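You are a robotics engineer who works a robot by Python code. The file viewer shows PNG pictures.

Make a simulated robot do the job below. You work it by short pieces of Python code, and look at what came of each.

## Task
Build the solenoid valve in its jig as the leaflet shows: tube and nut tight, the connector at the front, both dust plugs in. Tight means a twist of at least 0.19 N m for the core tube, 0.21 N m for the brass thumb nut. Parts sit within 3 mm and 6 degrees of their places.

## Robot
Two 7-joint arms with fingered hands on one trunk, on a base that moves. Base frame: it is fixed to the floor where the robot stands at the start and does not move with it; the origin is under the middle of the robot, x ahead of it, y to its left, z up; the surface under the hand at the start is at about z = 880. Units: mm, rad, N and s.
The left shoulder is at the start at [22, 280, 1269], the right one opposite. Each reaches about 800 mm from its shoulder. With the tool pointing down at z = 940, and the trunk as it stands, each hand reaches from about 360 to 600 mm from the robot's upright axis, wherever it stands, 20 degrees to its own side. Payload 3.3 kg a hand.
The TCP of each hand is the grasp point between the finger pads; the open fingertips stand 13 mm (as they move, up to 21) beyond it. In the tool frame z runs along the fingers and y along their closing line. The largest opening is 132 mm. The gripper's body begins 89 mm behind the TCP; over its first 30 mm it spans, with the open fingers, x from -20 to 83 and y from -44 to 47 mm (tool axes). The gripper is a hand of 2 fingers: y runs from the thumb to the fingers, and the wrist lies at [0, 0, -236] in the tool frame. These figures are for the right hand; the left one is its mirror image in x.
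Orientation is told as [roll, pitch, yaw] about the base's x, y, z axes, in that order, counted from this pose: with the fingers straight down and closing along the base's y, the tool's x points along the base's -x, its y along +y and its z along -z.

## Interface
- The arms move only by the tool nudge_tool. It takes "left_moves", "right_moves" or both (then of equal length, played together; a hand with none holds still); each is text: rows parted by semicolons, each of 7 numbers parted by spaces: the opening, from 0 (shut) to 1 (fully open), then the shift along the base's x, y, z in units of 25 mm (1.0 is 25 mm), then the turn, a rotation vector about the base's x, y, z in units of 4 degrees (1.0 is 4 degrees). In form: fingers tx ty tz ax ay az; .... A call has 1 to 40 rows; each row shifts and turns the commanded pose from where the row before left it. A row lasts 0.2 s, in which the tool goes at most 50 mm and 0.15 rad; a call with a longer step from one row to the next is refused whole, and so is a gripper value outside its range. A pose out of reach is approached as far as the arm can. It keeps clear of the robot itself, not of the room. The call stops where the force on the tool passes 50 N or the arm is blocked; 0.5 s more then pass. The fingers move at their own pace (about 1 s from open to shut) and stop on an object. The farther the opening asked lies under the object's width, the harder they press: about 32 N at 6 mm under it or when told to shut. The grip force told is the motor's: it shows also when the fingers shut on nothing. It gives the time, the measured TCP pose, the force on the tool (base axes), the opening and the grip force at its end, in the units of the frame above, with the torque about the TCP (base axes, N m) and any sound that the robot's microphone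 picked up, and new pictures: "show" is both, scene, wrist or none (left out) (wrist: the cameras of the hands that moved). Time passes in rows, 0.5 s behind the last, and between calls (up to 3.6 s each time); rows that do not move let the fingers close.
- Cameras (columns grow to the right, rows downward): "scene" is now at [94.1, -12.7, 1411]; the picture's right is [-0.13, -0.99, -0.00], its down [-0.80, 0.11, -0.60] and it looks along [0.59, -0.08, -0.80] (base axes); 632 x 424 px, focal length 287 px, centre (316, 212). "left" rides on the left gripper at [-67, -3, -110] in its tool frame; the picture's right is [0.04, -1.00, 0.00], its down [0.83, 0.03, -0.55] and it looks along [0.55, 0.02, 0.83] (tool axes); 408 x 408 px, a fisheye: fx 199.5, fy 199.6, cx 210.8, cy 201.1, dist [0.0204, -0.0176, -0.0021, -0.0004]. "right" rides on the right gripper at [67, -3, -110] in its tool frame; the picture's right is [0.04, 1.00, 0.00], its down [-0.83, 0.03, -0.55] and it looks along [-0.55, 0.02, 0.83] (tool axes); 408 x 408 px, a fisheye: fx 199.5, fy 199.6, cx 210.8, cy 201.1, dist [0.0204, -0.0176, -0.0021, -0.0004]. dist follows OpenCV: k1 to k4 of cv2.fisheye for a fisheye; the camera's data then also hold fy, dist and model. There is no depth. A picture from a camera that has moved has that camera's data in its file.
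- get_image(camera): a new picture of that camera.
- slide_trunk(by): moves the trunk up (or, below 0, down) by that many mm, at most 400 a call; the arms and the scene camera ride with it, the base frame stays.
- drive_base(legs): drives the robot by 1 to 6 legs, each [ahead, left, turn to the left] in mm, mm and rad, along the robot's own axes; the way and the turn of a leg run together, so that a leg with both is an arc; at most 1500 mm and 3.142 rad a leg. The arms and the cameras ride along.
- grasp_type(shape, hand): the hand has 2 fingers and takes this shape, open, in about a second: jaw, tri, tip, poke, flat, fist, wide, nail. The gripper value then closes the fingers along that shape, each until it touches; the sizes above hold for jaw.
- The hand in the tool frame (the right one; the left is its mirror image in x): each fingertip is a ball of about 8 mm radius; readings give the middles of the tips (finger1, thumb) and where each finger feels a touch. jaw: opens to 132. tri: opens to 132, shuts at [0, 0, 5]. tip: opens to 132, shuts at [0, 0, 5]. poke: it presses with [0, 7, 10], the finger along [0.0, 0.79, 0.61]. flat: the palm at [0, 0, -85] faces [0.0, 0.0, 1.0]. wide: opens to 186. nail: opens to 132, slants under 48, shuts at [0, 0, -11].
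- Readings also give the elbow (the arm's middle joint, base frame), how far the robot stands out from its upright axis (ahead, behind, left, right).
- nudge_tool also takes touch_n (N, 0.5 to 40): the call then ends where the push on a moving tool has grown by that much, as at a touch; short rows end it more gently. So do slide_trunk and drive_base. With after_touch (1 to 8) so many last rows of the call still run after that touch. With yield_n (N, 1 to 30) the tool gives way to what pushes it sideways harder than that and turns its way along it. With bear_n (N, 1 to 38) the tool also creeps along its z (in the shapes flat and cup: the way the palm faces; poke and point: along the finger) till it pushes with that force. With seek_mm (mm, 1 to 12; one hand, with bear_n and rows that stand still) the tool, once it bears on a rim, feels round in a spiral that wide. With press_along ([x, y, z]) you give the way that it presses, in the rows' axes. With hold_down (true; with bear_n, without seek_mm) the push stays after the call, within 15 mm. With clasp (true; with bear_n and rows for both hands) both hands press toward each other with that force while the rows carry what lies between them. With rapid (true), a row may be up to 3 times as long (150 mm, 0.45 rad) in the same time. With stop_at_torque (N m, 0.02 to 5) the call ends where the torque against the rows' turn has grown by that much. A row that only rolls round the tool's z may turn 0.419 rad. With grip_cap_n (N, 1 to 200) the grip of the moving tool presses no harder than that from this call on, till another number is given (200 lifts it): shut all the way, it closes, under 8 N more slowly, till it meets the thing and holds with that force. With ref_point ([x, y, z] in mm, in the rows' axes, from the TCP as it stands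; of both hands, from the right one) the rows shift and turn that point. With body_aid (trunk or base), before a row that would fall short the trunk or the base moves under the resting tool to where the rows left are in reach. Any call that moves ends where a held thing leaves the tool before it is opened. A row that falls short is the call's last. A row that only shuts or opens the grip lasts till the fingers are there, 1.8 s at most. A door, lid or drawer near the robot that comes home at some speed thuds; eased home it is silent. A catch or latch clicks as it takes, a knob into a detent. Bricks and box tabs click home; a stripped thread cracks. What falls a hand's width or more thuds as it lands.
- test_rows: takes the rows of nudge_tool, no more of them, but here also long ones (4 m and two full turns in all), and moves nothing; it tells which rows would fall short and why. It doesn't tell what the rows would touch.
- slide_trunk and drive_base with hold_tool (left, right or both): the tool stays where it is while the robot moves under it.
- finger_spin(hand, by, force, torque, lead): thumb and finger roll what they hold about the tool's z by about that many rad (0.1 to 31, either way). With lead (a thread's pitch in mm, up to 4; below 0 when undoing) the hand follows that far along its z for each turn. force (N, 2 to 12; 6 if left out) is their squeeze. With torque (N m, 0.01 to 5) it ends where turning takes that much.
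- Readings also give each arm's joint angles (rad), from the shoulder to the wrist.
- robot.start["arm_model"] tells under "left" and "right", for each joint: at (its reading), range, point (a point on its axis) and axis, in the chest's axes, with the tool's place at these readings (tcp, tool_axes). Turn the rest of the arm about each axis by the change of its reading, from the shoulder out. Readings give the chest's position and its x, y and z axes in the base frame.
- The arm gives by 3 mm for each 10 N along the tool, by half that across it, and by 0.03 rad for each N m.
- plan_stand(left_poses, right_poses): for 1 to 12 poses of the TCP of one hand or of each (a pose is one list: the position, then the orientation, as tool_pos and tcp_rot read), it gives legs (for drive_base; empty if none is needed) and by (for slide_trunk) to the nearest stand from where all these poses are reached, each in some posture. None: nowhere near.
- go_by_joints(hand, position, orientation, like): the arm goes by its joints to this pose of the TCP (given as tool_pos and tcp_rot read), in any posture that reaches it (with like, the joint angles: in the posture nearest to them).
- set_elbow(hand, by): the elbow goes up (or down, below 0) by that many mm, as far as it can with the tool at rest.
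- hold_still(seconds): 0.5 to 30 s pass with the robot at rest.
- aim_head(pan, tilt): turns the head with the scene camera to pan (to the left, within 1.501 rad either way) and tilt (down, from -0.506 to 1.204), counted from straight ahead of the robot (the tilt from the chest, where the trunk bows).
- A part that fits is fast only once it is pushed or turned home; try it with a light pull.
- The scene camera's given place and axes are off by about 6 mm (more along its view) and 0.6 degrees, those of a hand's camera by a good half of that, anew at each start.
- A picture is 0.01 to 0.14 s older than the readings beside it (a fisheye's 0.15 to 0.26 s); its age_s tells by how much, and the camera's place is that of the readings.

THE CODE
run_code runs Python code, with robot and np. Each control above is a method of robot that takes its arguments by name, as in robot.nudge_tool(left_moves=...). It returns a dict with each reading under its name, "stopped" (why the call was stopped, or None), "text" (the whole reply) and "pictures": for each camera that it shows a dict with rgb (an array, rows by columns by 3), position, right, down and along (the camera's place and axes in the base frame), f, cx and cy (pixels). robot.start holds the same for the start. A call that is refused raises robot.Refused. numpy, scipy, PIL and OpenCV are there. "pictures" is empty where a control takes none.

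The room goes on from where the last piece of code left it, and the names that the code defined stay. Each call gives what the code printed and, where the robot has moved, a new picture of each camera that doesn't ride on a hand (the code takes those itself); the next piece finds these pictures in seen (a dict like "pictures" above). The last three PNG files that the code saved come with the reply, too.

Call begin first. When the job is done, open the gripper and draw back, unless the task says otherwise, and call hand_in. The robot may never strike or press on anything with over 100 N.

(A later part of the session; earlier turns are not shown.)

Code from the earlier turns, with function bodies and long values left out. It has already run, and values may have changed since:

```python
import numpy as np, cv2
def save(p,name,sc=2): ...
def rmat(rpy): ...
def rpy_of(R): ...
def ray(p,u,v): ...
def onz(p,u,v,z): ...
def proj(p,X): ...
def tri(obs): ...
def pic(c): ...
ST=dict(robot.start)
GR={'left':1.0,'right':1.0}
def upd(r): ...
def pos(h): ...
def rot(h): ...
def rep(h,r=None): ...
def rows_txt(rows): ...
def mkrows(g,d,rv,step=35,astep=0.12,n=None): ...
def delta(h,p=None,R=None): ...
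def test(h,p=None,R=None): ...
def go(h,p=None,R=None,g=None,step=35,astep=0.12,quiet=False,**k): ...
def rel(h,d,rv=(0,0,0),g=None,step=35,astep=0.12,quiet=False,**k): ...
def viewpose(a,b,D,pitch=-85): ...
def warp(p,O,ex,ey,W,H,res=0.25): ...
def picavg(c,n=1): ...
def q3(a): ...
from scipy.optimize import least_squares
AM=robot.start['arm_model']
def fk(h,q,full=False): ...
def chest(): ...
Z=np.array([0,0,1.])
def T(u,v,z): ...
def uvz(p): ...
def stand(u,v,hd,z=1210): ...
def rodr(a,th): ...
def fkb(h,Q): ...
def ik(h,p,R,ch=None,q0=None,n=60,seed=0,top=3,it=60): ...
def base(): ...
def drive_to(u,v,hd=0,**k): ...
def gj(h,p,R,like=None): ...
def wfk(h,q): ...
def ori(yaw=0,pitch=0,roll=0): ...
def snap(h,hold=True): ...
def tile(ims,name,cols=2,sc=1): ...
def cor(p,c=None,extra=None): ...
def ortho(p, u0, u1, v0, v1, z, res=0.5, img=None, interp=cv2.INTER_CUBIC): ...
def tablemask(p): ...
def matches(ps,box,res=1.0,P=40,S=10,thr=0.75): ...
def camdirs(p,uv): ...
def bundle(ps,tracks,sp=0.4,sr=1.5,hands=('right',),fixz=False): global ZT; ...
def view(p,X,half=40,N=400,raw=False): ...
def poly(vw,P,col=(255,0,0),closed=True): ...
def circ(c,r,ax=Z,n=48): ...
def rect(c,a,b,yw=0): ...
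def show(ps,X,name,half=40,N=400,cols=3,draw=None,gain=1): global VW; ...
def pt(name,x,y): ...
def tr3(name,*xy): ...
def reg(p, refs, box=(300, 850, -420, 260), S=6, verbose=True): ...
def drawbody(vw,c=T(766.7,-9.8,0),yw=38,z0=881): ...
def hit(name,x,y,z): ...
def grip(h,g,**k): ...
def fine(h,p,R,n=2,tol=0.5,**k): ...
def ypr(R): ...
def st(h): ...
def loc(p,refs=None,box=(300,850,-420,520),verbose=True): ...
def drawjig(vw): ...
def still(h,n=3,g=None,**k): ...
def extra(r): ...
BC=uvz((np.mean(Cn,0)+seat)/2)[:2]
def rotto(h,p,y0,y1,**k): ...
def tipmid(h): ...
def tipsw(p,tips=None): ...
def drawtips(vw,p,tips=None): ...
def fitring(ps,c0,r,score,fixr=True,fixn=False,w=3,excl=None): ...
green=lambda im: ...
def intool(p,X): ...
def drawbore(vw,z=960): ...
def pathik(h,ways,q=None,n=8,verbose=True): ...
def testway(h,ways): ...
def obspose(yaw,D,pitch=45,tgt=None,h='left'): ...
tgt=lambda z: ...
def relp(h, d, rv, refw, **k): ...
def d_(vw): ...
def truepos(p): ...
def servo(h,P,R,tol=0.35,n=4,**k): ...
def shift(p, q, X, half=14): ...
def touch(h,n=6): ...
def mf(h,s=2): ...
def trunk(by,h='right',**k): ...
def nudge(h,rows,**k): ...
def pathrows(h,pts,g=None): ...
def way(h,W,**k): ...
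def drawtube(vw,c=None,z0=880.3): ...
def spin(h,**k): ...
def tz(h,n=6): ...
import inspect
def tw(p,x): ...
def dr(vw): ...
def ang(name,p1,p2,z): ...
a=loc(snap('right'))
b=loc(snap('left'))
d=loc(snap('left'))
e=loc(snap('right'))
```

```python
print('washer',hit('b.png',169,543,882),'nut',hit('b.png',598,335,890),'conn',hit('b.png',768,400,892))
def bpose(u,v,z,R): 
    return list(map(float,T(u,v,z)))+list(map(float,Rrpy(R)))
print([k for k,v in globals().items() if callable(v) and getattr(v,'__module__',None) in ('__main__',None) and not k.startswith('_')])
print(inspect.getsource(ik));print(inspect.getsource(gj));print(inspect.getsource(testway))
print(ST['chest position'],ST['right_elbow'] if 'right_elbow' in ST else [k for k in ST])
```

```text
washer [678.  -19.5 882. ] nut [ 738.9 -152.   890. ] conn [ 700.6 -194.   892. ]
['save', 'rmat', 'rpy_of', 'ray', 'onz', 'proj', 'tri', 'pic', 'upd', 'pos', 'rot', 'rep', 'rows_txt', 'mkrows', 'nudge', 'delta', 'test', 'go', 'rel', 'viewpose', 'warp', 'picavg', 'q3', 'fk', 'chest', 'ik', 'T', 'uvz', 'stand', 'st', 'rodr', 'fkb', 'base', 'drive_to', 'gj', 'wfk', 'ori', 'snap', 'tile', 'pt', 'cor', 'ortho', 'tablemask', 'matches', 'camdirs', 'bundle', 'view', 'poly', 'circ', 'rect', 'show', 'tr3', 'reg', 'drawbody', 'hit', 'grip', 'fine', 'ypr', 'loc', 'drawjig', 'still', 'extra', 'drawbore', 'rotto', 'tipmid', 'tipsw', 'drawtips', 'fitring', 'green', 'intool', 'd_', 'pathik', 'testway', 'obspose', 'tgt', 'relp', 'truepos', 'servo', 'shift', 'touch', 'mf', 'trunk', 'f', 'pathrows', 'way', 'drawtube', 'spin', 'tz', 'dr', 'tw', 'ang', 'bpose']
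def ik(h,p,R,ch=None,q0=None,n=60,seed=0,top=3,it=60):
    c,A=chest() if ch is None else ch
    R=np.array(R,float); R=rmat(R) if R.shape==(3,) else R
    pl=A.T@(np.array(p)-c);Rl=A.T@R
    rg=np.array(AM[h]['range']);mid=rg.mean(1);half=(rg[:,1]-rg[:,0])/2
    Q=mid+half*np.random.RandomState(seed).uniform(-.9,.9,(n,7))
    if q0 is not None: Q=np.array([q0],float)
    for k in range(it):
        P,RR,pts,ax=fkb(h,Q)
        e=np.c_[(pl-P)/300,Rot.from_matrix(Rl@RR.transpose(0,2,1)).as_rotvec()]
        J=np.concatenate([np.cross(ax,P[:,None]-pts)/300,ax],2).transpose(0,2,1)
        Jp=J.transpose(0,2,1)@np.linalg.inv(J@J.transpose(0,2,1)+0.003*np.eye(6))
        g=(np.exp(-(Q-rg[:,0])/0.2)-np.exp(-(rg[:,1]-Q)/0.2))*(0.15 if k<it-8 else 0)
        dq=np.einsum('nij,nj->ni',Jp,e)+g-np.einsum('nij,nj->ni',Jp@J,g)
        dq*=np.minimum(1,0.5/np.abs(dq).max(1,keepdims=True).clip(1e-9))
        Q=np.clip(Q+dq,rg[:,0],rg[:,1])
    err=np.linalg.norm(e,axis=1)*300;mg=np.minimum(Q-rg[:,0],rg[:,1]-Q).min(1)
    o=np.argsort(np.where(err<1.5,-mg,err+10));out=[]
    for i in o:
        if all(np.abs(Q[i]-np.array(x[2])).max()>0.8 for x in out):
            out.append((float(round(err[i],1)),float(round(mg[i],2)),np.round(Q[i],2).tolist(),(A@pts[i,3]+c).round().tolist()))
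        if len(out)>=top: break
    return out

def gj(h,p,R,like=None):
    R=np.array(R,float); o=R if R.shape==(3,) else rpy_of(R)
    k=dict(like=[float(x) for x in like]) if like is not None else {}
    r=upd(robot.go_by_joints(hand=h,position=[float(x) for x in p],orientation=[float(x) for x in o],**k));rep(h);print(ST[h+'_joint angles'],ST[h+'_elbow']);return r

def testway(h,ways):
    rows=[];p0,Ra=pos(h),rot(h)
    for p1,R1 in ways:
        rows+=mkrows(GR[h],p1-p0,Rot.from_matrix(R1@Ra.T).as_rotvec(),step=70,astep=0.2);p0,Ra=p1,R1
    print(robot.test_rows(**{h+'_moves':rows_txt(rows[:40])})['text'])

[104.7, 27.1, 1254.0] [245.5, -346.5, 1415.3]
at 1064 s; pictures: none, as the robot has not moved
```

```python
print(AM['right']['range']); print(ST['right_joint angles'])
q0=ST['right_joint angles']
for (u,v,hd) in [(105,150,22),(105,180,15),(105,200,22),(110,140,33)]:
    ch=stand(u,v,hd)
    print(u,v,hd)
    for nm,p_,R_ in [('washer',T(678,-19.5,877),ori(90,0)),('nut',T(739,-152,880),ori(45,0)),('valve',T(*BC,1015),ori(0,0)),('valve90',T(*BC,1015),ori(90,0)),('valveH',T(*BC,1060),ori(90,0))]:
        print('  ',nm,ik('right',p_,R_,ch,q0=q0))
```

```text
[[-1.15192, 2.96706], [-0.40143, 2.56563], [-2.56563, 2.56563], [0.03491, 2.51327], [-1.46608, 1.46608], [-2.00713, 2.00713], [-3.00197, 3.00197]]
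[2.203, 0.175, -1.984, 1.838, -1.157, 0.07, 1.642]
105 150 22
   washer [(0.0, 0.32, [1.76, 0.55, -2.2, 1.15, -1.15, 0.36, -0.57], [441.0, -293.0, 1245.0])]
   nut [(0.0, 0.02, [1.63, 0.5, -2.55, 0.46, -1.07, 0.85, -0.24], [446.0, -286.0, 1204.0])]
   valve [(0.0, 0.23, [2.4, 0.74, -2.18, 2.28, -1.18, 0.44, 1.83], [353.0, -341.0, 1372.0])]
   valve90 [(0.0, 0.23, [2.4, 0.74, -2.18, 2.28, -1.18, 0.44, 0.26], [353.0, -341.0, 1372.0])]
   valveH [(0.0, 0.26, [2.54, 0.72, -2.18, 2.24, -1.21, 0.6, 0.22], [331.0, -337.0, 1397.0])]
105 180 15
   washer [(0.0, 0.31, [1.7, 0.35, -2.24, 0.86, -1.16, 0.49, -0.74], [427.0, -245.0, 1232.0])]
   nut [(178.7, 0.0, [1.6, 0.35, -2.57, 0.32, -0.57, 1.23, 0.15], [425.0, -252.0, 1198.0])]
   valve [(0.0, 0.3, [2.36, 0.67, -2.19, 2.17, -1.16, 0.45, 1.66], [322.0, -320.0, 1373.0])]
   valve90 [(0.0, 0.3, [2.36, 0.67, -2.19, 2.17, -1.16, 0.45, 0.09], [322.0, -320.0, 1373.0])]
   valveH [(0.0, 0.28, [2.5, 0.64, -2.2, 2.12, -1.19, 0.6, 0.05], [302.0, -312.0, 1399.0])]
105 200 22
   washer [(0.0, 0.3, [1.78, 0.69, -2.19, 1.2, -1.16, 0.33, -0.66], [439.0, -280.0, 1245.0])]
   nut [(43.1, 0.0, [1.61, 0.56, -2.57, 0.4, -1.0, 0.96, -0.28], [455.0, -255.0, 1198.0])]
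   valve [(0.0, 0.17, [2.48, 0.91, -2.25, 2.35, -1.27, 0.44, 1.7], [337.0, -334.0, 1356.0])]
   valve90 [(0.0, 0.17, [2.48, 0.91, -2.25, 2.35, -1.27, 0.44, 0.13], [337.0, -334.0, 1356.0])]
   valveH [(0.0, 0.16, [2.63, 0.88, -2.26, 2.29, -1.31, 0.6, 0.08], [317.0, -328.0, 1381.0])]
110 140 33
   washer [(0.0, 0.28, [1.85, 0.93, -2.19, 1.52, -1.19, 0.19, -0.42], [467.0, -341.0, 1250.0])]
   nut [(0.0, 0.22, [1.8, 1.05, -2.21, 1.04, -1.25, 0.32, -0.21], [447.0, -367.0, 1234.0])]
   valve [(9.8, 0.0, [2.55, 0.97, -2.21, 2.51, -1.26, 0.46, 2.04], [397.0, -364.0, 1356.0])]
   valve90 [(9.9, 0.0, [2.55, 0.97, -2.21, 2.51, -1.27, 0.46, 0.47], [397.0, -364.0, 1356.0])]
   valveH [(0.0, 0.03, [2.69, 0.95, -2.18, 2.48, -1.32, 0.65, 0.43], [377.0, -365.0, 1375.0])]
at 1064 s; pictures: none, as the robot has not moved
```

```python
way('left',[(T(450,140,1070),ori(95,44)),(T(440,130,1085),ori(95,25))])
way('right',[(T(500,-150,1085),ori(20,0)),(T(450,-260,1075),ori(40,0))])
drive_to(108,140,25)
st('left');st('right');print(ST['chest position'])
upd(robot.aim_head(pan=-0.55,tilt=0.9))
r=upd(robot.grasp_type(shape='nail',hand='right'));GR['right']=1.0
print(ST['right_fingertips'],ST['right_gripper_width'])
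testway('right',[(T(678,-19.5,1050),ori(90,0)),(T(678,-19.5,877),ori(90,0))])
```

```text
left t 1065.7 uvz [ 439.4  128.1 1083.6] ypr [95.2 24.8  0.2] F [ 0.6 -0.1  0.2] T [ 50.   7. -40.] w 131.3 gf 0.1 
right t 1069.2 uvz [ 451.  -257.2 1074. ] ypr [39.8 -0.1 -0.1] F [ 0.4  0.4 -0.6] T [ 50.   7. -20.] w 78.4 gf 0.2 
base [106.6 142.9] 25.2 None
left t 1072.2 uvz [ 401.6  351.1 1084.2] ypr [120.1  24.8   0.2] F [-0.2  0.2 -0.4] T [-19.  25. -40.] w 131.3 gf 0.1 
right t 1072.2 uvz [ 575.1    7.4 1074.9] ypr [64.9 -0.3 -0.2] F [0.5 0.3 0.4] T [ -7.  19. -10.] w 78.4 gf 0.1 
[153.4, 96.2, 1254.0]
[[-0.5, 74.6, 5.5], [0.4, -73.4, 5.1]] 128.6
every row is in reach
right fingertips at the last pose, as now bent (base frame): [[562.0, -218.0, 871.0], [702.0, -268.0, 872.0]]
at 1074 s; pictures: scene
```

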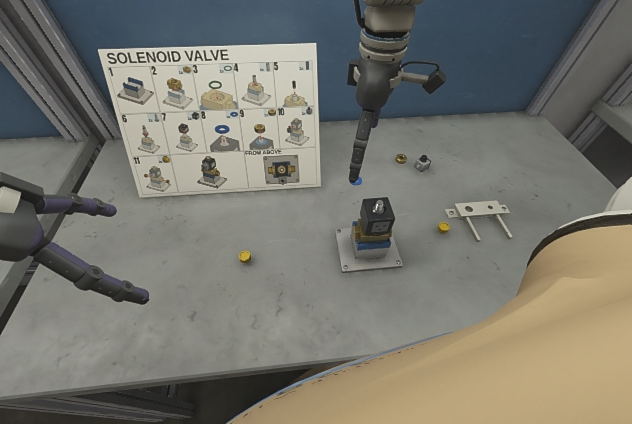

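```python
W0=T(678,-19.5,882)
go('right',T(670,-25,1050),ori(75,0),g=0.34,quiet=True)
L=[]
for yw,z in ((90,915),(20,910)):
    go('right',T(678,-19.5,z),ori(yw,0),quiet=True);st('right')
    L.append(loc(snap('right')))
print(ST['right_fingertips'],ST['right_gripper_width'])
show(L,W0,'a.png',half=30,N=600,cols=2)
```

```text
right t 1077.7 uvz [676.9 -20.8 914.5] ypr [90.1  0.1  0.5] F [ 0.4  0.  -0.4] T [-13.   6.  10.] w 43.2 gf 0.0 
loc 273 5 read [677.1 -20.6 914.5] true-read [-0.1 -1.2  0. ] ex [ 0.1 -0.9 -0.7  1.3  0.5 -0.5]
right t 1081.0 uvz [678.7 -18.5 910.3] ypr [19.8  0.   0. ] F [-0.2  0.   0.4] T [31. 32. 10.] w 43.2 gf 0.2 
loc 274 13 read [678.8 -18.6 910. ] true-read [ 0.4 -0.2 -0.6] ex [-0.3 -0.1  0.7  0.2 -0.5  1.1]
[[-0.1, 30.8, -11.3], [0.2, -31.2, -12.2]] 43.2
at 1082 s; pictures: scene, a.png.png
```

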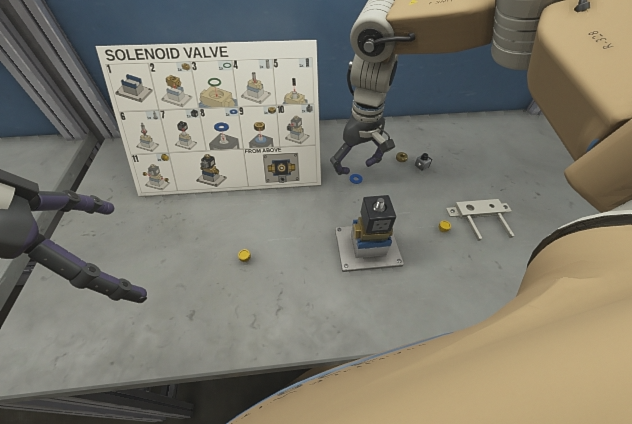

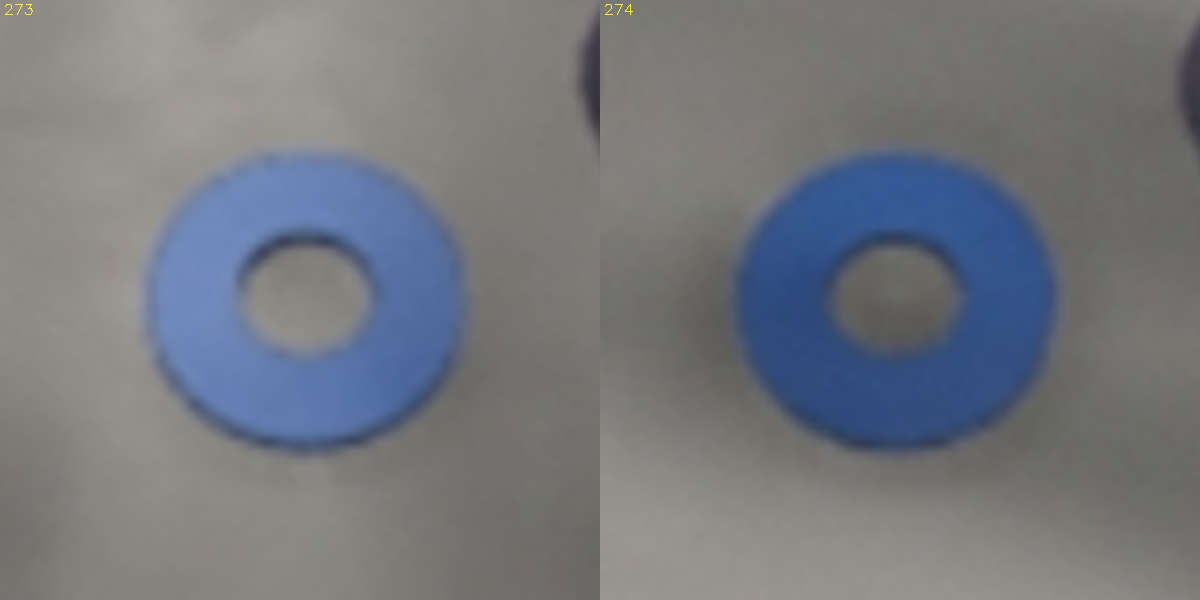

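```python
Wc=tr3('a.png',(306,293),(896,294));print(hit('a.png',306,293,883),hit('a.png',896,294,883))
Rw=ori(20,0)
go('right',T(678.5,-19,884),Rw,step=8,quiet=True,touch_n=3);fine('right',T(678.5,-19,883),Rw,touch_n=3)
def blue(p,X,z,half=30,N=600):
    vw=view(p,X,half,N);im=cv2.GaussianBlur(vw['rgb'].astype(np.float32),(0,0),2)
    m=((im[...,2]-im[...,0])>35).astype(np.uint8)
    cs,hi=cv2.findContours(m,cv2.RETR_CCOMP,cv2.CHAIN_APPROX_NONE);cs=sorted(cs,key=len)[::-1][:2];out=[]
    for c in cs:
        P=np.array([uvz(onz(vw,x,y,z)) for x,y in c[::3,0]])[:,:2]
        f=lambda x:np.linalg.norm(P-x[:2],axis=1)-x[2]
        x=least_squares(f,[*P.mean(0),10],loss='soft_l1',f_scale=0.3).x;out.append(x)
    return out
def tool(p,X): 
    q=cor(p);return p['tR'].T@(X-p['tp']-p.get('dT',0))
a=snap('right');o=blue(a,W0,882);print(o,tool(a,T(*o[0][:2],882)),tool(a,T(*o[1][:2],882)))
show([a],W0,'a.png',half=40,N=600,draw=lambda vw:drawtips(vw,a))
```

```text
[678.5 -18.8 882. ] err [-0.5  0.8 -0.5 -0.8]
[678.6 -19.2 883. ] [678.  -19.1 883. ]
right t 1085.2 uvz [680.7 -18.2 884.2] ypr [19.8  0.2  0.1] F [ 0.1  0.8 -0.4] T [ 3. -9.  0.] w 43.2 gf 0.1 
[array([676.7, -18.4,  15.8]), array([676.4, -18.4,   6.5])] [1.4 0.9 1.3] [1.7 1.  1.3]
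at 1086 s; pictures: scene, a.png.png
```

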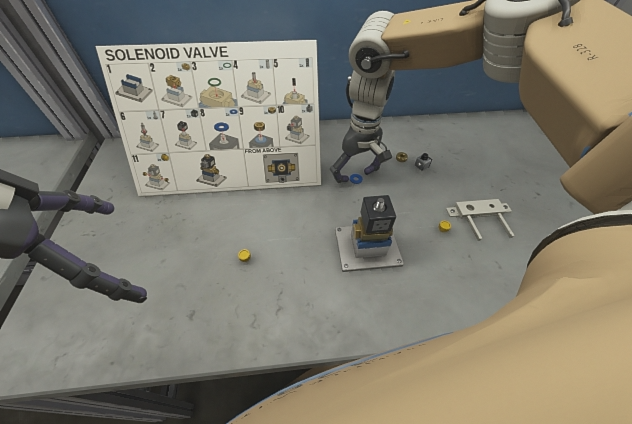

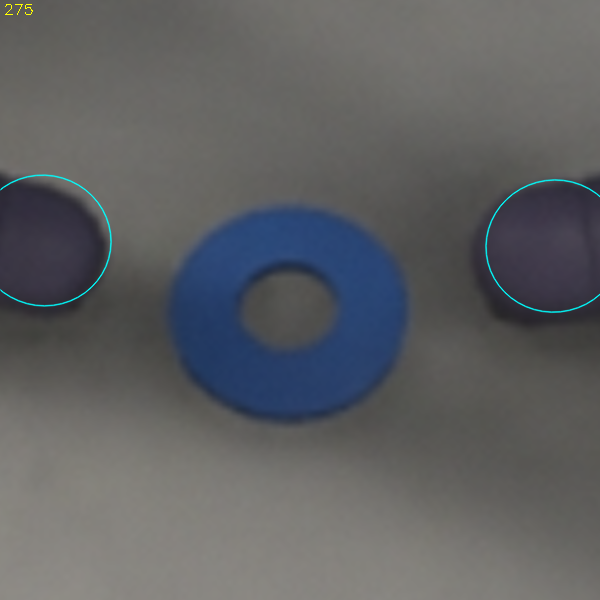

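```python
R_=rot('right')
rel('right',R_@np.array([1.4,0.5,0])-3*Z,quiet=True,step=2)
still('right',6,bear_n=3);st('right')
a=snap('right');o=blue(a,W0,882);print(uvz(a['tp']),o,tool(a,T(*o[0][:2],882)),tool(a,T(*o[1][:2],882)))
show([a],W0,'a.png',half=40,N=600,draw=lambda vw:drawtips(vw,a))
```

```text
right t 1087.9 uvz [677.4 -17.6 877.3] ypr [20.   0.2  0.2] F [-2.  -0.3  4.7] T [-7. 50. 10.] w 43.5 gf 0.1 
[677.4 -17.5 877.5] [array([676.7, -19. ,  15.9]), array([676.5, -19. ,   6.4])] [ 1.2 -1.2 -4.5] [ 1.4 -1.1 -4.5]
at 1088 s; pictures: scene, a.png.png
```

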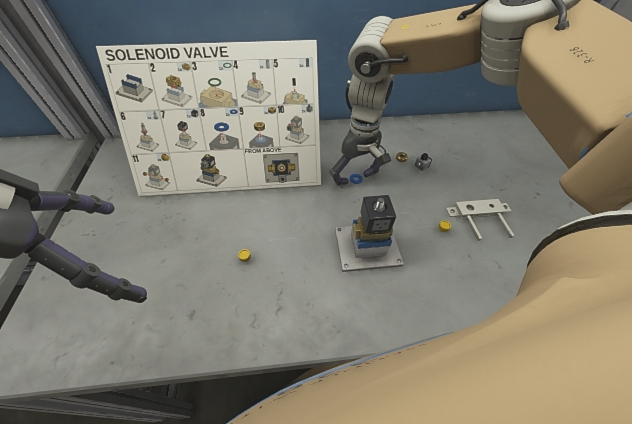

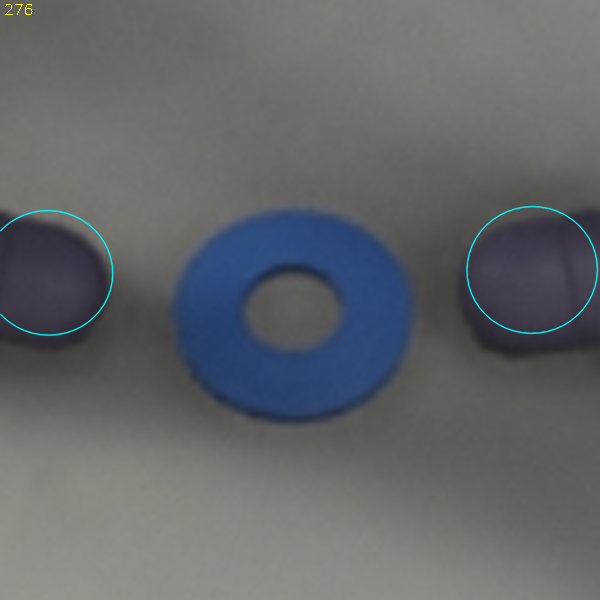

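```python
still('right',8,g=0,bear_n=3,grip_cap_n=5);st('right')
touch('right',3)
a=snap('right')
rel('right',16*Z,step=4,quiet=True);touch('right',3);st('right')
b=snap('right')
VW1=[view(q,tw(q,[0,0,-4]),35,500) for q in (a,b)];tile(VW1,'a.png',2)
```

```text
right t 1090.3 uvz [678.4 -20.  877.2] ypr [19.8  0.1  0. ] F [ 0.7 -0.6  4. ] T [-66. -23. -20.] w 21.8 gf 5.1 
t 1091.2 touch [[-0.97, 10.97, -4.17], [-0.0, -19.7, -4.23]] n 3 w 21.9 tips [[-0.3, 14.7, -11.0], [-0.2, -24.6, -11.8]]
t 1093.8 touch [[-1.1, 11.13, -2.8], [0.2, -19.83, -2.83]] n 3 w 20.9 tips [[0.3, 16.2, -9.2], [-0.2, -24.6, -11.8]]
right t 1093.8 uvz [678.1 -19.1 891.7] ypr [20.   0.3  0.1] F [0.4 0.8 0.2] T [16. 16. 10.] w 20.9 gf 5.0
at 1094 s; pictures: scene, a.png.png
```

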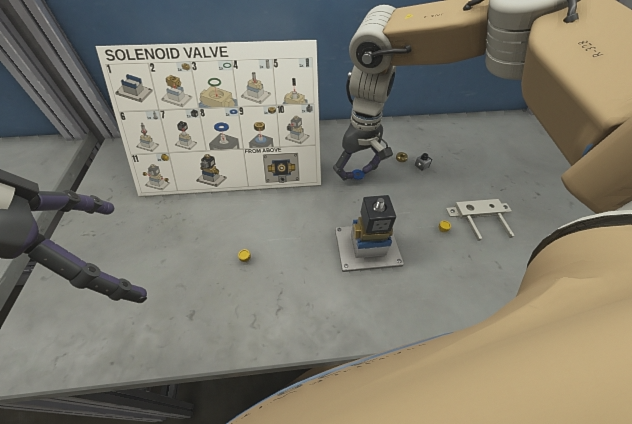

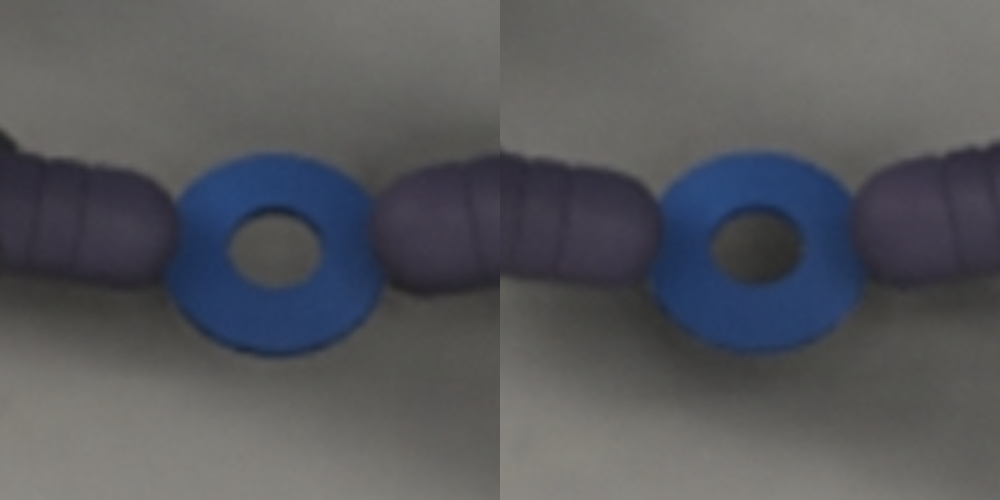

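```python
way('right',[(T(678,-19,1000),Rw),(T(640,-15,1060),Rw),(T(*BC,1055),ori(10,0))],step=20)
print(ST['right_joint angles'],ST['right_elbow']);touch('right',2)
p_,R_=obspose(125,100,44,T(*BC,1040));print(uvz(p_))
testway('left',[(p_,R_)])
```

```text
right t 1099.2 uvz [ 485.6   -5.  1054.6] ypr [10.3  0.1 -0. ] F [-0.6 -0.1  0.6] T [ -1.  32. -20.] w 20.9 gf 4.4 
[2.4, 0.81, -2.077, 2.379, -1.262, 0.454, 1.754] [370.5, -356.1, 1399.8]
t 1099.7 touch [[-0.75, 11.15, -2.9], [0.15, -20.45, -2.85]] n 2 w 20.9 tips [[0.3, 16.2, -9.2], [-0.2, -24.6, -11.8]]
[ 426.8   77.4 1040. ]
every row is in reach
left fingertips at the last pose, as now bent (base frame): [[358.0, -91.0, 1036.0], [501.0, -51.0, 1036.0]]
at 1100 s; pictures: scene
```

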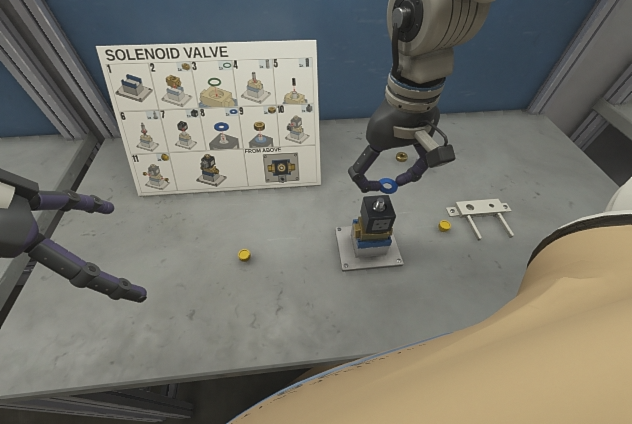

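```python
go('left',p_,R_,quiet=True);st('left')
Rw=ori(10,0)
go('right',T(*BC,1030),Rw,step=6,quiet=True,touch_n=2);st('right')
a=loc(snap('right'));b=loc(snap('left'))
def dr(vw):
    poly(vw,circ(T(*BC,1028),5.2))
show([a,b],T(*BC,1030),'a.png',half=30,N=600,draw=dr)
```

```text
left t 1102.5 uvz [ 427.    79.8 1040.9] ypr [124.9  44.1  -0.2] F [-0.6 -0.4  0.3] T [-16. -16.  20.] w 131.3 gf 0.1 
right t 1103.8 uvz [ 484.    -4.6 1031. ] ypr [ 9.8 -0.1 -0.2] F [-0.2 -0.3 -0.5] T [-26.  12.   0.] w 20.9 gf 5.1 
loc 279 64 read [ 484.    -4.6 1031.2] true-read [-0.1  0.7  1. ] ex [ 0.8  0.5 -0.8 -0.7 -0.6 -0.5]
loc 280 25 read [ 427.1   79.7 1040.8] true-read [-1.1  0.4 -0.5] ex [-0.6 -0.7 -0.9  0.2 -0.7 -0.3]
at 1105 s; pictures: scene, a.png.png
```

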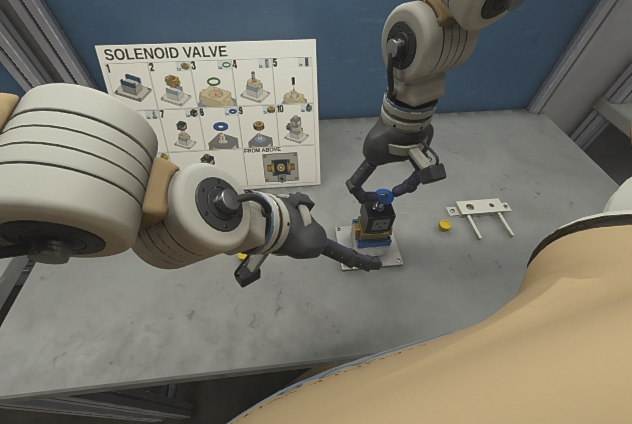

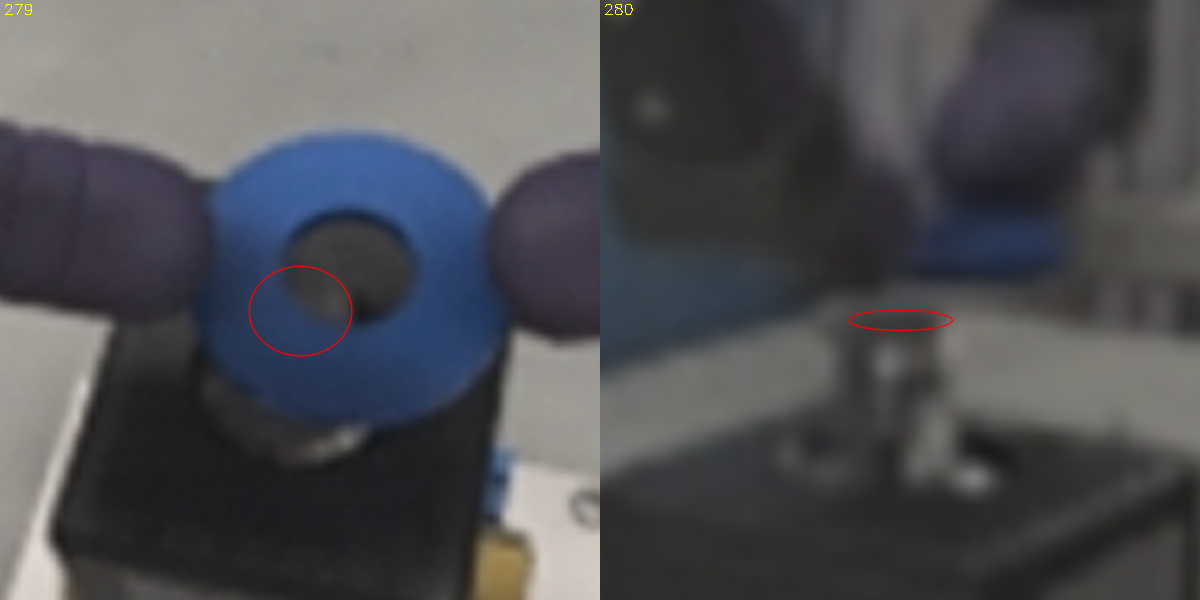

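```python
o=blue(a,T(*BC,1034),1035.5);print(o)
rel('right',rot('right')@np.array([0,4.6,0])-2*Z,step=3,quiet=True);st('right')
a=loc(snap('right'));b=loc(snap('left'));o=blue(a,T(*BC,1034),uvz(a['tp'])[2]+4.5);print(o)
show([a,b],T(*BC,1030),'a.png',half=30,N=600,draw=dr,gain=1.3)
```

```text
[array([486. ,  -9.2,  15.8]), array([485.3,  -9. ,   6.5])]
right t 1105.5 uvz [ 482.8   -0.3 1028.6] ypr [ 9.9 -0.1 -0.2] F [-0.4 -0.4 -0.3] T [ -9. -35. -10.] w 20.9 gf 5.0 
loc 281 63 read [ 482.8   -0.3 1028.7] true-read [1.8 0.1 0.1] ex [-0.2  1.2  0.9 -2.4 -0.6 -0.2]
loc 282 26 read [ 427.1   79.7 1040.8] true-read [-1.2  0.5 -0.5] ex [-0.7 -0.7 -1.   0.1 -0.8 -0.7]
[array([484.9,  -4.2,  15.6]), array([483.9,  -4. ,   6.6])]
at 1107 s; pictures: scene, a.png.png
```

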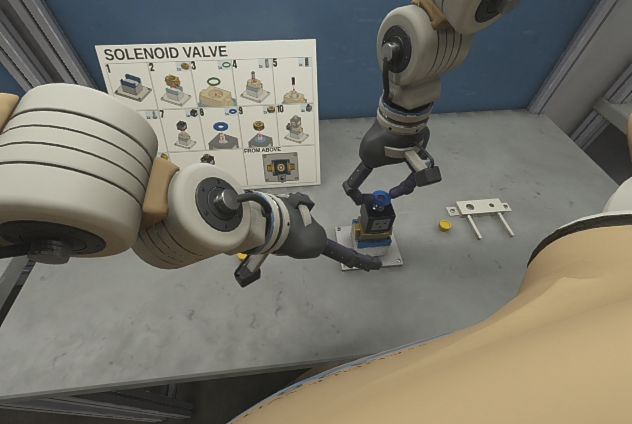

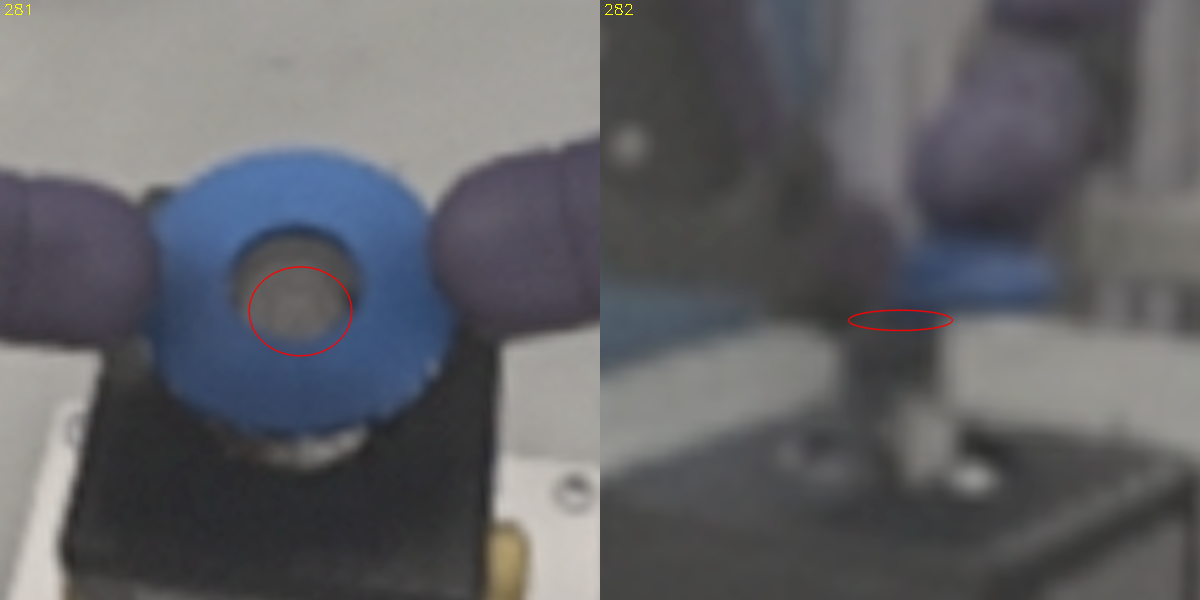

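```python
rel('right',-9*Z,step=1.5,quiet=True,touch_n=2);st('right')
a=loc(snap('right'));b=loc(snap('left'))
show([a,b],T(*BC,1022),'a.png',half=30,N=600,gain=1.3)
```

```text
right t 1108.2 uvz [ 484.1   -1.3 1019.6] ypr [ 9.8 -0.1 -0.1] F [-0.5  0.   0. ] T [-28. -10. -40.] w 20.9 gf 5.1 
loc 283 64 read [ 484.4   -1.2 1019.6] true-read [ 0.5 -0.2  0.7] ex [-0.3  0.7 -0.3 -0.3 -0.3 -1.1]
loc 284 28 read [ 427.1   79.7 1040.8] true-read [-1.2  0.3 -0.6] ex [-0.8 -0.7 -0.8  0.2 -0.7 -0.4]
at 1109 s; pictures: scene, a.png.png
```

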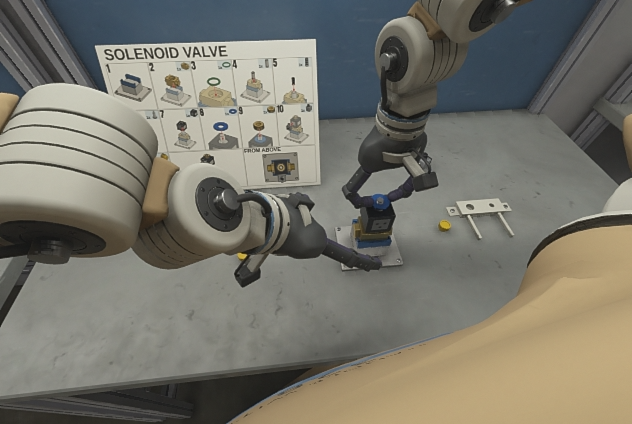

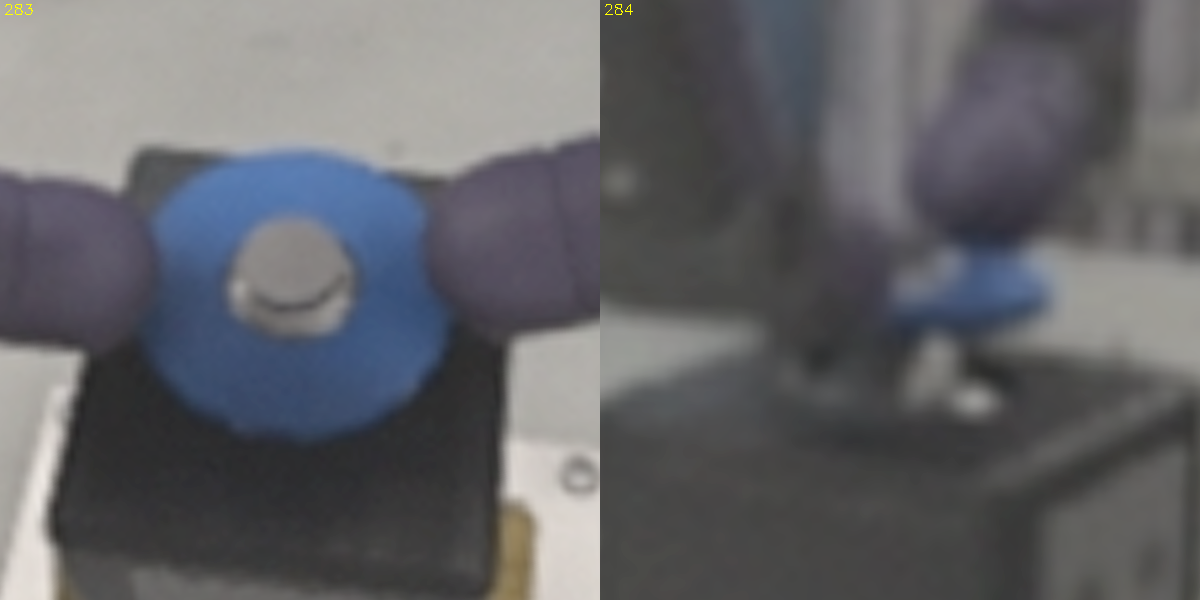

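```python
rel('right',-11*Z,step=2,quiet=True,touch_n=2);st('right')
grip('right',0.36);still('right',3)
rel('right',45*Z,step=10,quiet=True);st('right')
a=loc(snap('right'));b=loc(snap('left'))
show([a,b],T(*BC,1015),'a.png',half=35,N=600,gain=1.3)
```

```text
!! stopped in row 6 (right hand): the force on the tool changed by as much as was asked; the commanded pose now lies on the row's line, as far along as the tool got
right t 1111.1 uvz [ 483.9   -0.9 1011.7] ypr [ 9.9 -0.2 -0.1] F [ 0.4 -0.5  1.8] T [22. 29. 20.] w 21.3 gf 4.6 stopped in row 6 (right hand): the force on the tool changed by as much as was asked; the commanded pose now lies on the row's line, as far along as the tool got
right w 48.6 gf 0.1 tips [[-0.1, 31.7, -11.8], [0.5, -33.0, -10.8]] F [0.0, 0.0, 0.0] None
right t 1114.3 uvz [ 482.8   -1.  1056. ] ypr [ 9.8 -0.2 -0.1] F [-0.2  0.  -0.5] T [41.  4.  0.] w 48.5 gf 0.0 
loc 285 58 read [ 482.8   -1.  1055.7] true-read [0.2 0.7 0. ] ex [ 0.7  0.3  0.2 -0.2 -0.3  0.1]
loc 286 30 read [ 427.1   79.7 1040.8] true-read [-1.1  0.3 -0.5] ex [-0.7 -0.7 -0.7  0.3 -0.4 -1. ]
at 1115 s; pictures: scene, a.png.png
```

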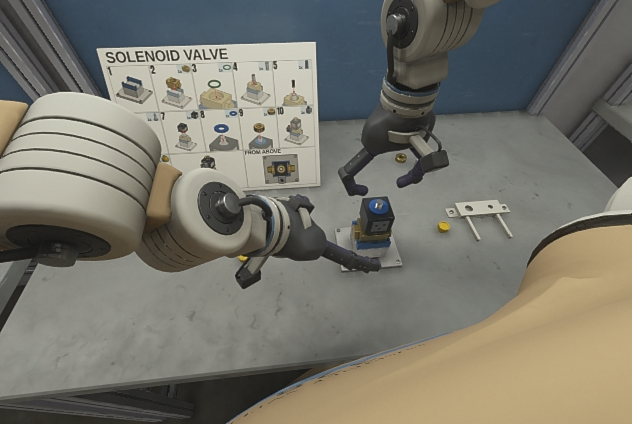

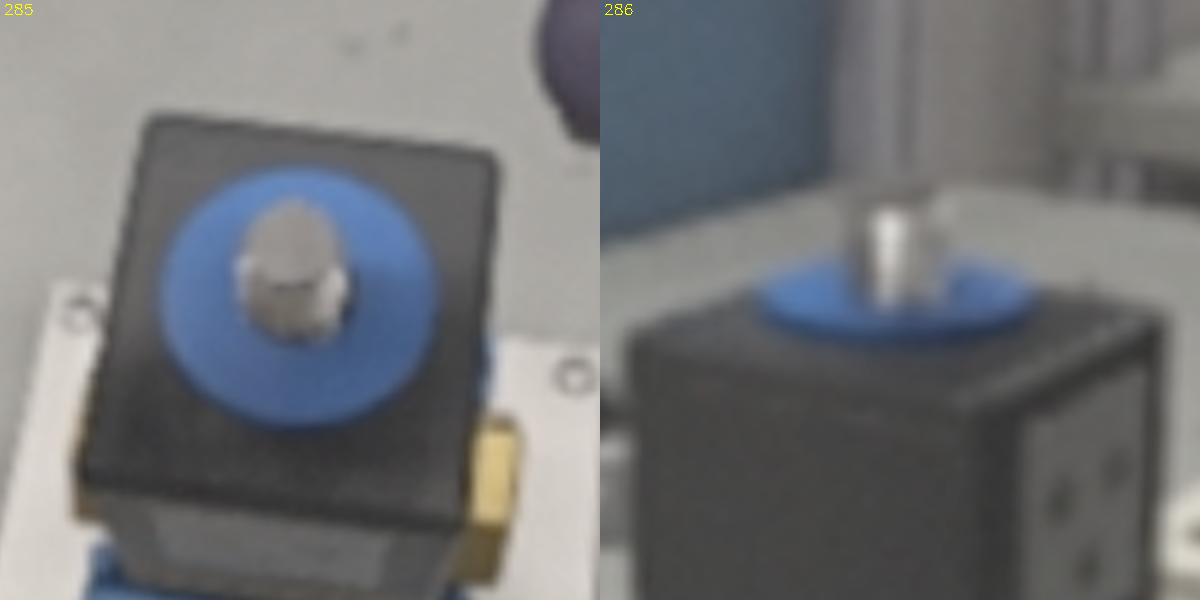

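```python
N0=T(739,-152,886);K0=T(700.6,-194,895)
go('right',T(520,-40,1070),ori(20,0),quiet=True)
testway('right',[(T(700,-140,1000),ori(47,0)),(T(739,-152,878),ori(47,0))])
way('right',[(T(620,-100,1060),ori(40,0)),(T(725,-150,950),ori(47,0))])
L=[loc(snap('right'))]
for p_,R_ in [(T(725,-165,945),ori(0,0)),(T(720,-170,945),ori(100,0)),(T(715,-180,945),ori(150,0))]:
    go('right',p_,R_,quiet=True);st('right');L.append(loc(snap('right')))
show(L,N0,'a.png',half=25,N=450,cols=4)
show(L,K0,'b.png',half=35,N=450,cols=4)
```

```text
every row is in reach
right fingertips at the last pose, as now bent (base frame): [[631.0, -361.0, 890.0], [661.0, -418.0, 890.0]]
right t 1119.7 uvz [ 725.7 -151.7  950.8] ypr [47.1 -0.3 -0.2] F [-0.   0.4  0.2] T [  0.   0. -40.] w 48.5 gf 0.0 
loc 287 29 read [ 726.  -151.4  950.6] true-read [0.1 0.2 0. ] ex [ 0.2  0.2  0.1  0.1 -0.7  1.1]
right t 1122.8 uvz [ 723.4 -164.8  945.3] ypr [-0.1  0.3  0.1] F [ 0.   0.9 -0.2] T [-38. -13.  10.] w 48.5 gf 0.0 
loc 288 16 read [ 723.2 -163.5  945.7] true-read [-0.7 -0.8 -0.2] ex [-0.7 -0.7 -0.2  0.7 -0.9 -0.1]
right t 1126.9 uvz [ 720.4 -171.5  944.5] ypr [100.1  -0.2   0.2] F [0.  0.2 1. ] T [-19.  -7.  10.] w 48.5 gf 0.1 
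loc 289 14 read [ 720.2 -171.3  945.8] true-read [-0.9  0.3  0.7] ex [ 0.7  0.5 -0.3 -1.8  1.1  0.6]
right t 1129.4 uvz [ 715.5 -179.3  943.2] ypr [150.1  -0.1  -0.2] F [-0.2 -0.2 -0.3] T [-38.  18. -20.] w 48.5 gf 0.1 
loc 290 21 read [ 715.5 -179.3  943. ] true-read [0.2 0.2 0.5] ex [-0.4  0.2 -0.5 -0.3  0.9  0.5]
at 1130 s; pictures: scene, a.png.png, b.png.png
```

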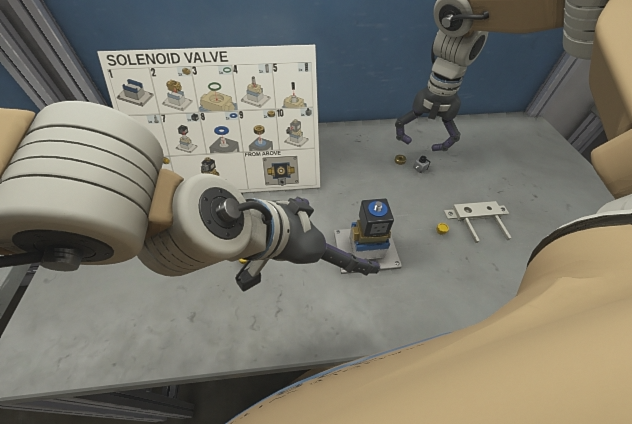

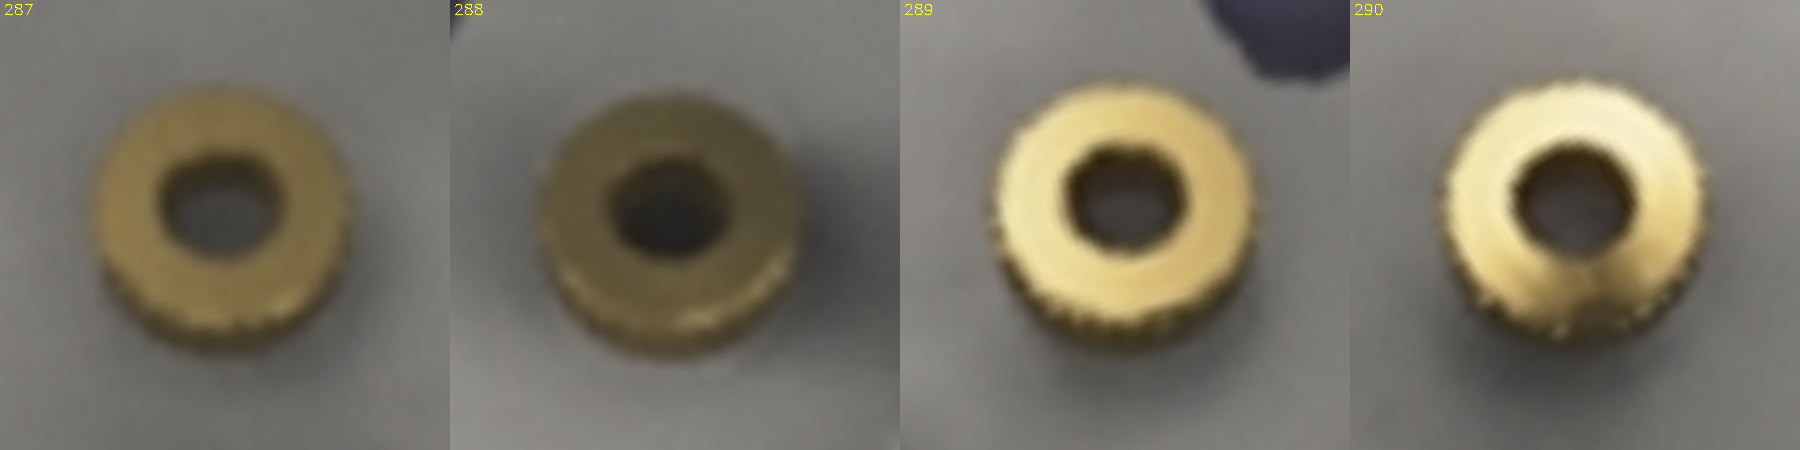

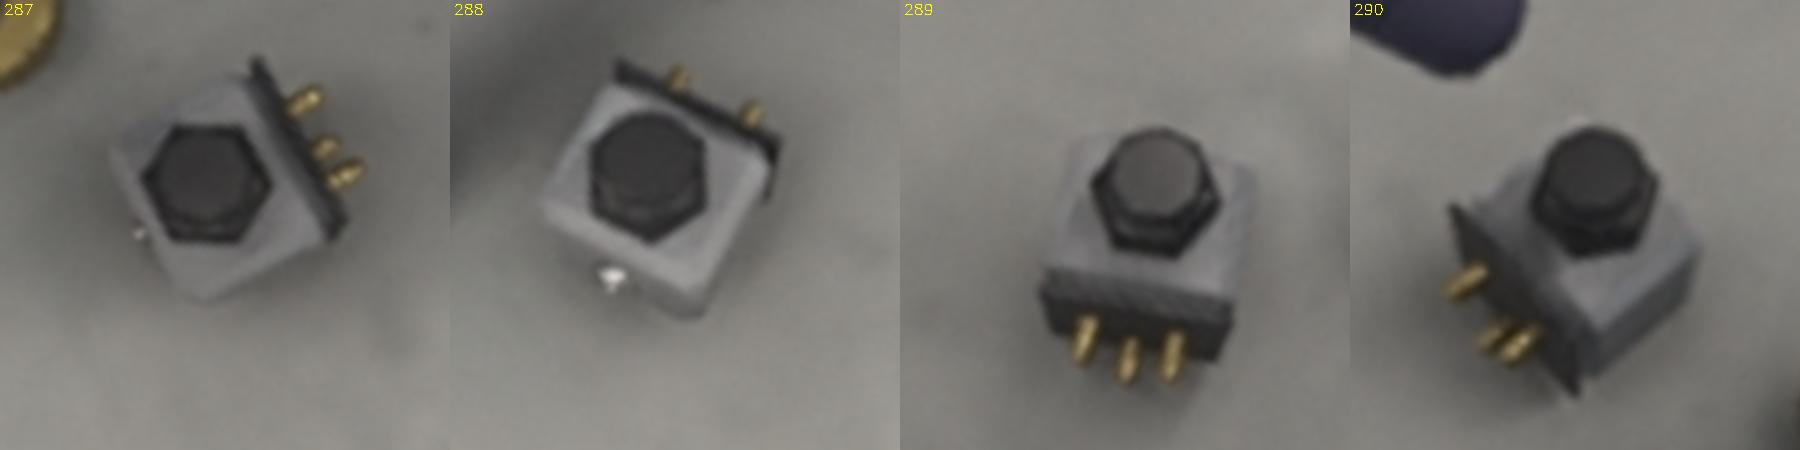

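```python
Nc=tr3('a.png',(221,204),(670,207),(1125,198),(1575,199))
zn=uvz(Nc)[2];print(hit('a.png',92,204,zn),hit('a.png',352,204,zn),hit('a.png',158,204,zn),hit('a.png',284,204,zn))
print('pins');pr=tr3('b.png',(322,91),(683,68),(1170,378),(1508,360));pl=tr3('b.png',(362,168),(757,103),(1080,361),(1449,295));pb=tr3('b.png',(338,140),(1128,381),(1482,346))
print('gasket top corners');g1=tr3('b.png',(253,60),(617,62),(1235,308),(1578,358));g2=tr3('b.png',(333,238),(781,136),(1041,287),(1453,205))
print('gland');gl=tr3('b.png',(207,170),(650,157),(1157,172),(1595,168))
print('body back corners');b1=tr3('b.png',(112,148),(545,200),(1255,172),(1700,238));b2=tr3('b.png',(203,298),(706,290),(1075,140))
d=uvz(pr-pl);print(d,np.linalg.norm(d),np.degrees(np.arctan2(d[1],d[0])));d=uvz(g1-g2);print(d,np.linalg.norm(d),np.degrees(np.arctan2(d[1],d[0])))
```

```text
[ 738.7 -151.4  891.5] err [-1.4 -0.1 -0.5 -2.5 -2.7  0.5  0.4  2.5]
[ 729.9 -140.8  891.5] [ 747.9 -162.5  891.5] [ 734.5 -146.3  891.5] [ 743.2 -156.8  891.5]
pins
[ 720.9 -208.9  898.4] err [-1.2  0.4 -1.1 -0.3 -0.4 -1.4 -2.8  1.2]
[ 709.1 -215.2  898.5] err [ 0.8 -1.4 -0.3  1.2 -0.1 -1.2 -0.8  0.3]
[ 715.2 -212.   889.5] err [-0.8 -1.3 -2.2 -1.8 -0.5  1.7]
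gasket top corners
[ 723.8 -198.4  907.1] err [ -0.8  -1.5  -3.5   1.8  -0.2  13.    2.8 -11.3]
[ 699.  -211.4  907.8] err [ 10.5 -12.1  -1.3   9.4  -2.1  -4.6   2.1  -1.6]
gland
[ 704.4 -192.2  921. ] err [-2.   4.7 -2.2 -3.9 -1.   0.6 -0.5  1.1]
body back corners
[ 711.6 -178.1  905.7] err [ 2.6 -4.6 -2.3  2.2 -4.6 -4.7 -0.7  3. ]
[ 688.2 -190.8  904.1] err [-2.   4.3 -1.9 -3.4 -0.7  1.7]
[11.8  6.3 -0. ] 13.343181057613851 28.0902616963192
[24.8 13.  -0.7] 28.026562563171577 27.66154826265797
at 1130 s; pictures: none, as the robot has not moved
```

```python
NC=np.array([738.7,-151.4]);Rn=ori(47,0)
go('right',T(*NC,960),Rn,quiet=True)
r=upd(robot.grasp_type(shape='tip',hand='right'));GR['right']=1.0
grip('right',0.33);still('right',2)
go('right',T(*NC,905),Rn,step=12,quiet=True,touch_n=3)
fine('right',T(*NC,895),Rn,step=5,touch_n=2)
a=snap('right')
def drn(vw):
    drawtips(vw,a);poly(vw,circ(a['tp']*np.array([1,1,0])+np.array([0,0,891.5]),14.2));poly(vw,circ(a['tp']*np.array([1,1,0])+np.array([0,0,891.5]),6.8))
show([a],T(*NC,888),'a.png',half=40,N=700,draw=drn);print(uvz(a['tp']),ST['right_fingertips'])
```

```text
right w 40.5 gf 0.1 tips [[0.2, 25.8, 5.0], [0.1, -29.8, 4.0]] F [-0.2, 0.4, 0.3] None
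right t 1141.5 uvz [ 738.2 -151.6  893.6] ypr [47.3  0.2  0.1] F [ 0.4 -0.7  1. ] T [ 28.  42. -50.] w 44.2 gf 0.0 
[ 738.2 -151.7  893.5] [[-0.2, 29.5, 4.7], [0.0, -29.6, 4.4]]
at 1142 s; pictures: scene, a.png.png
```

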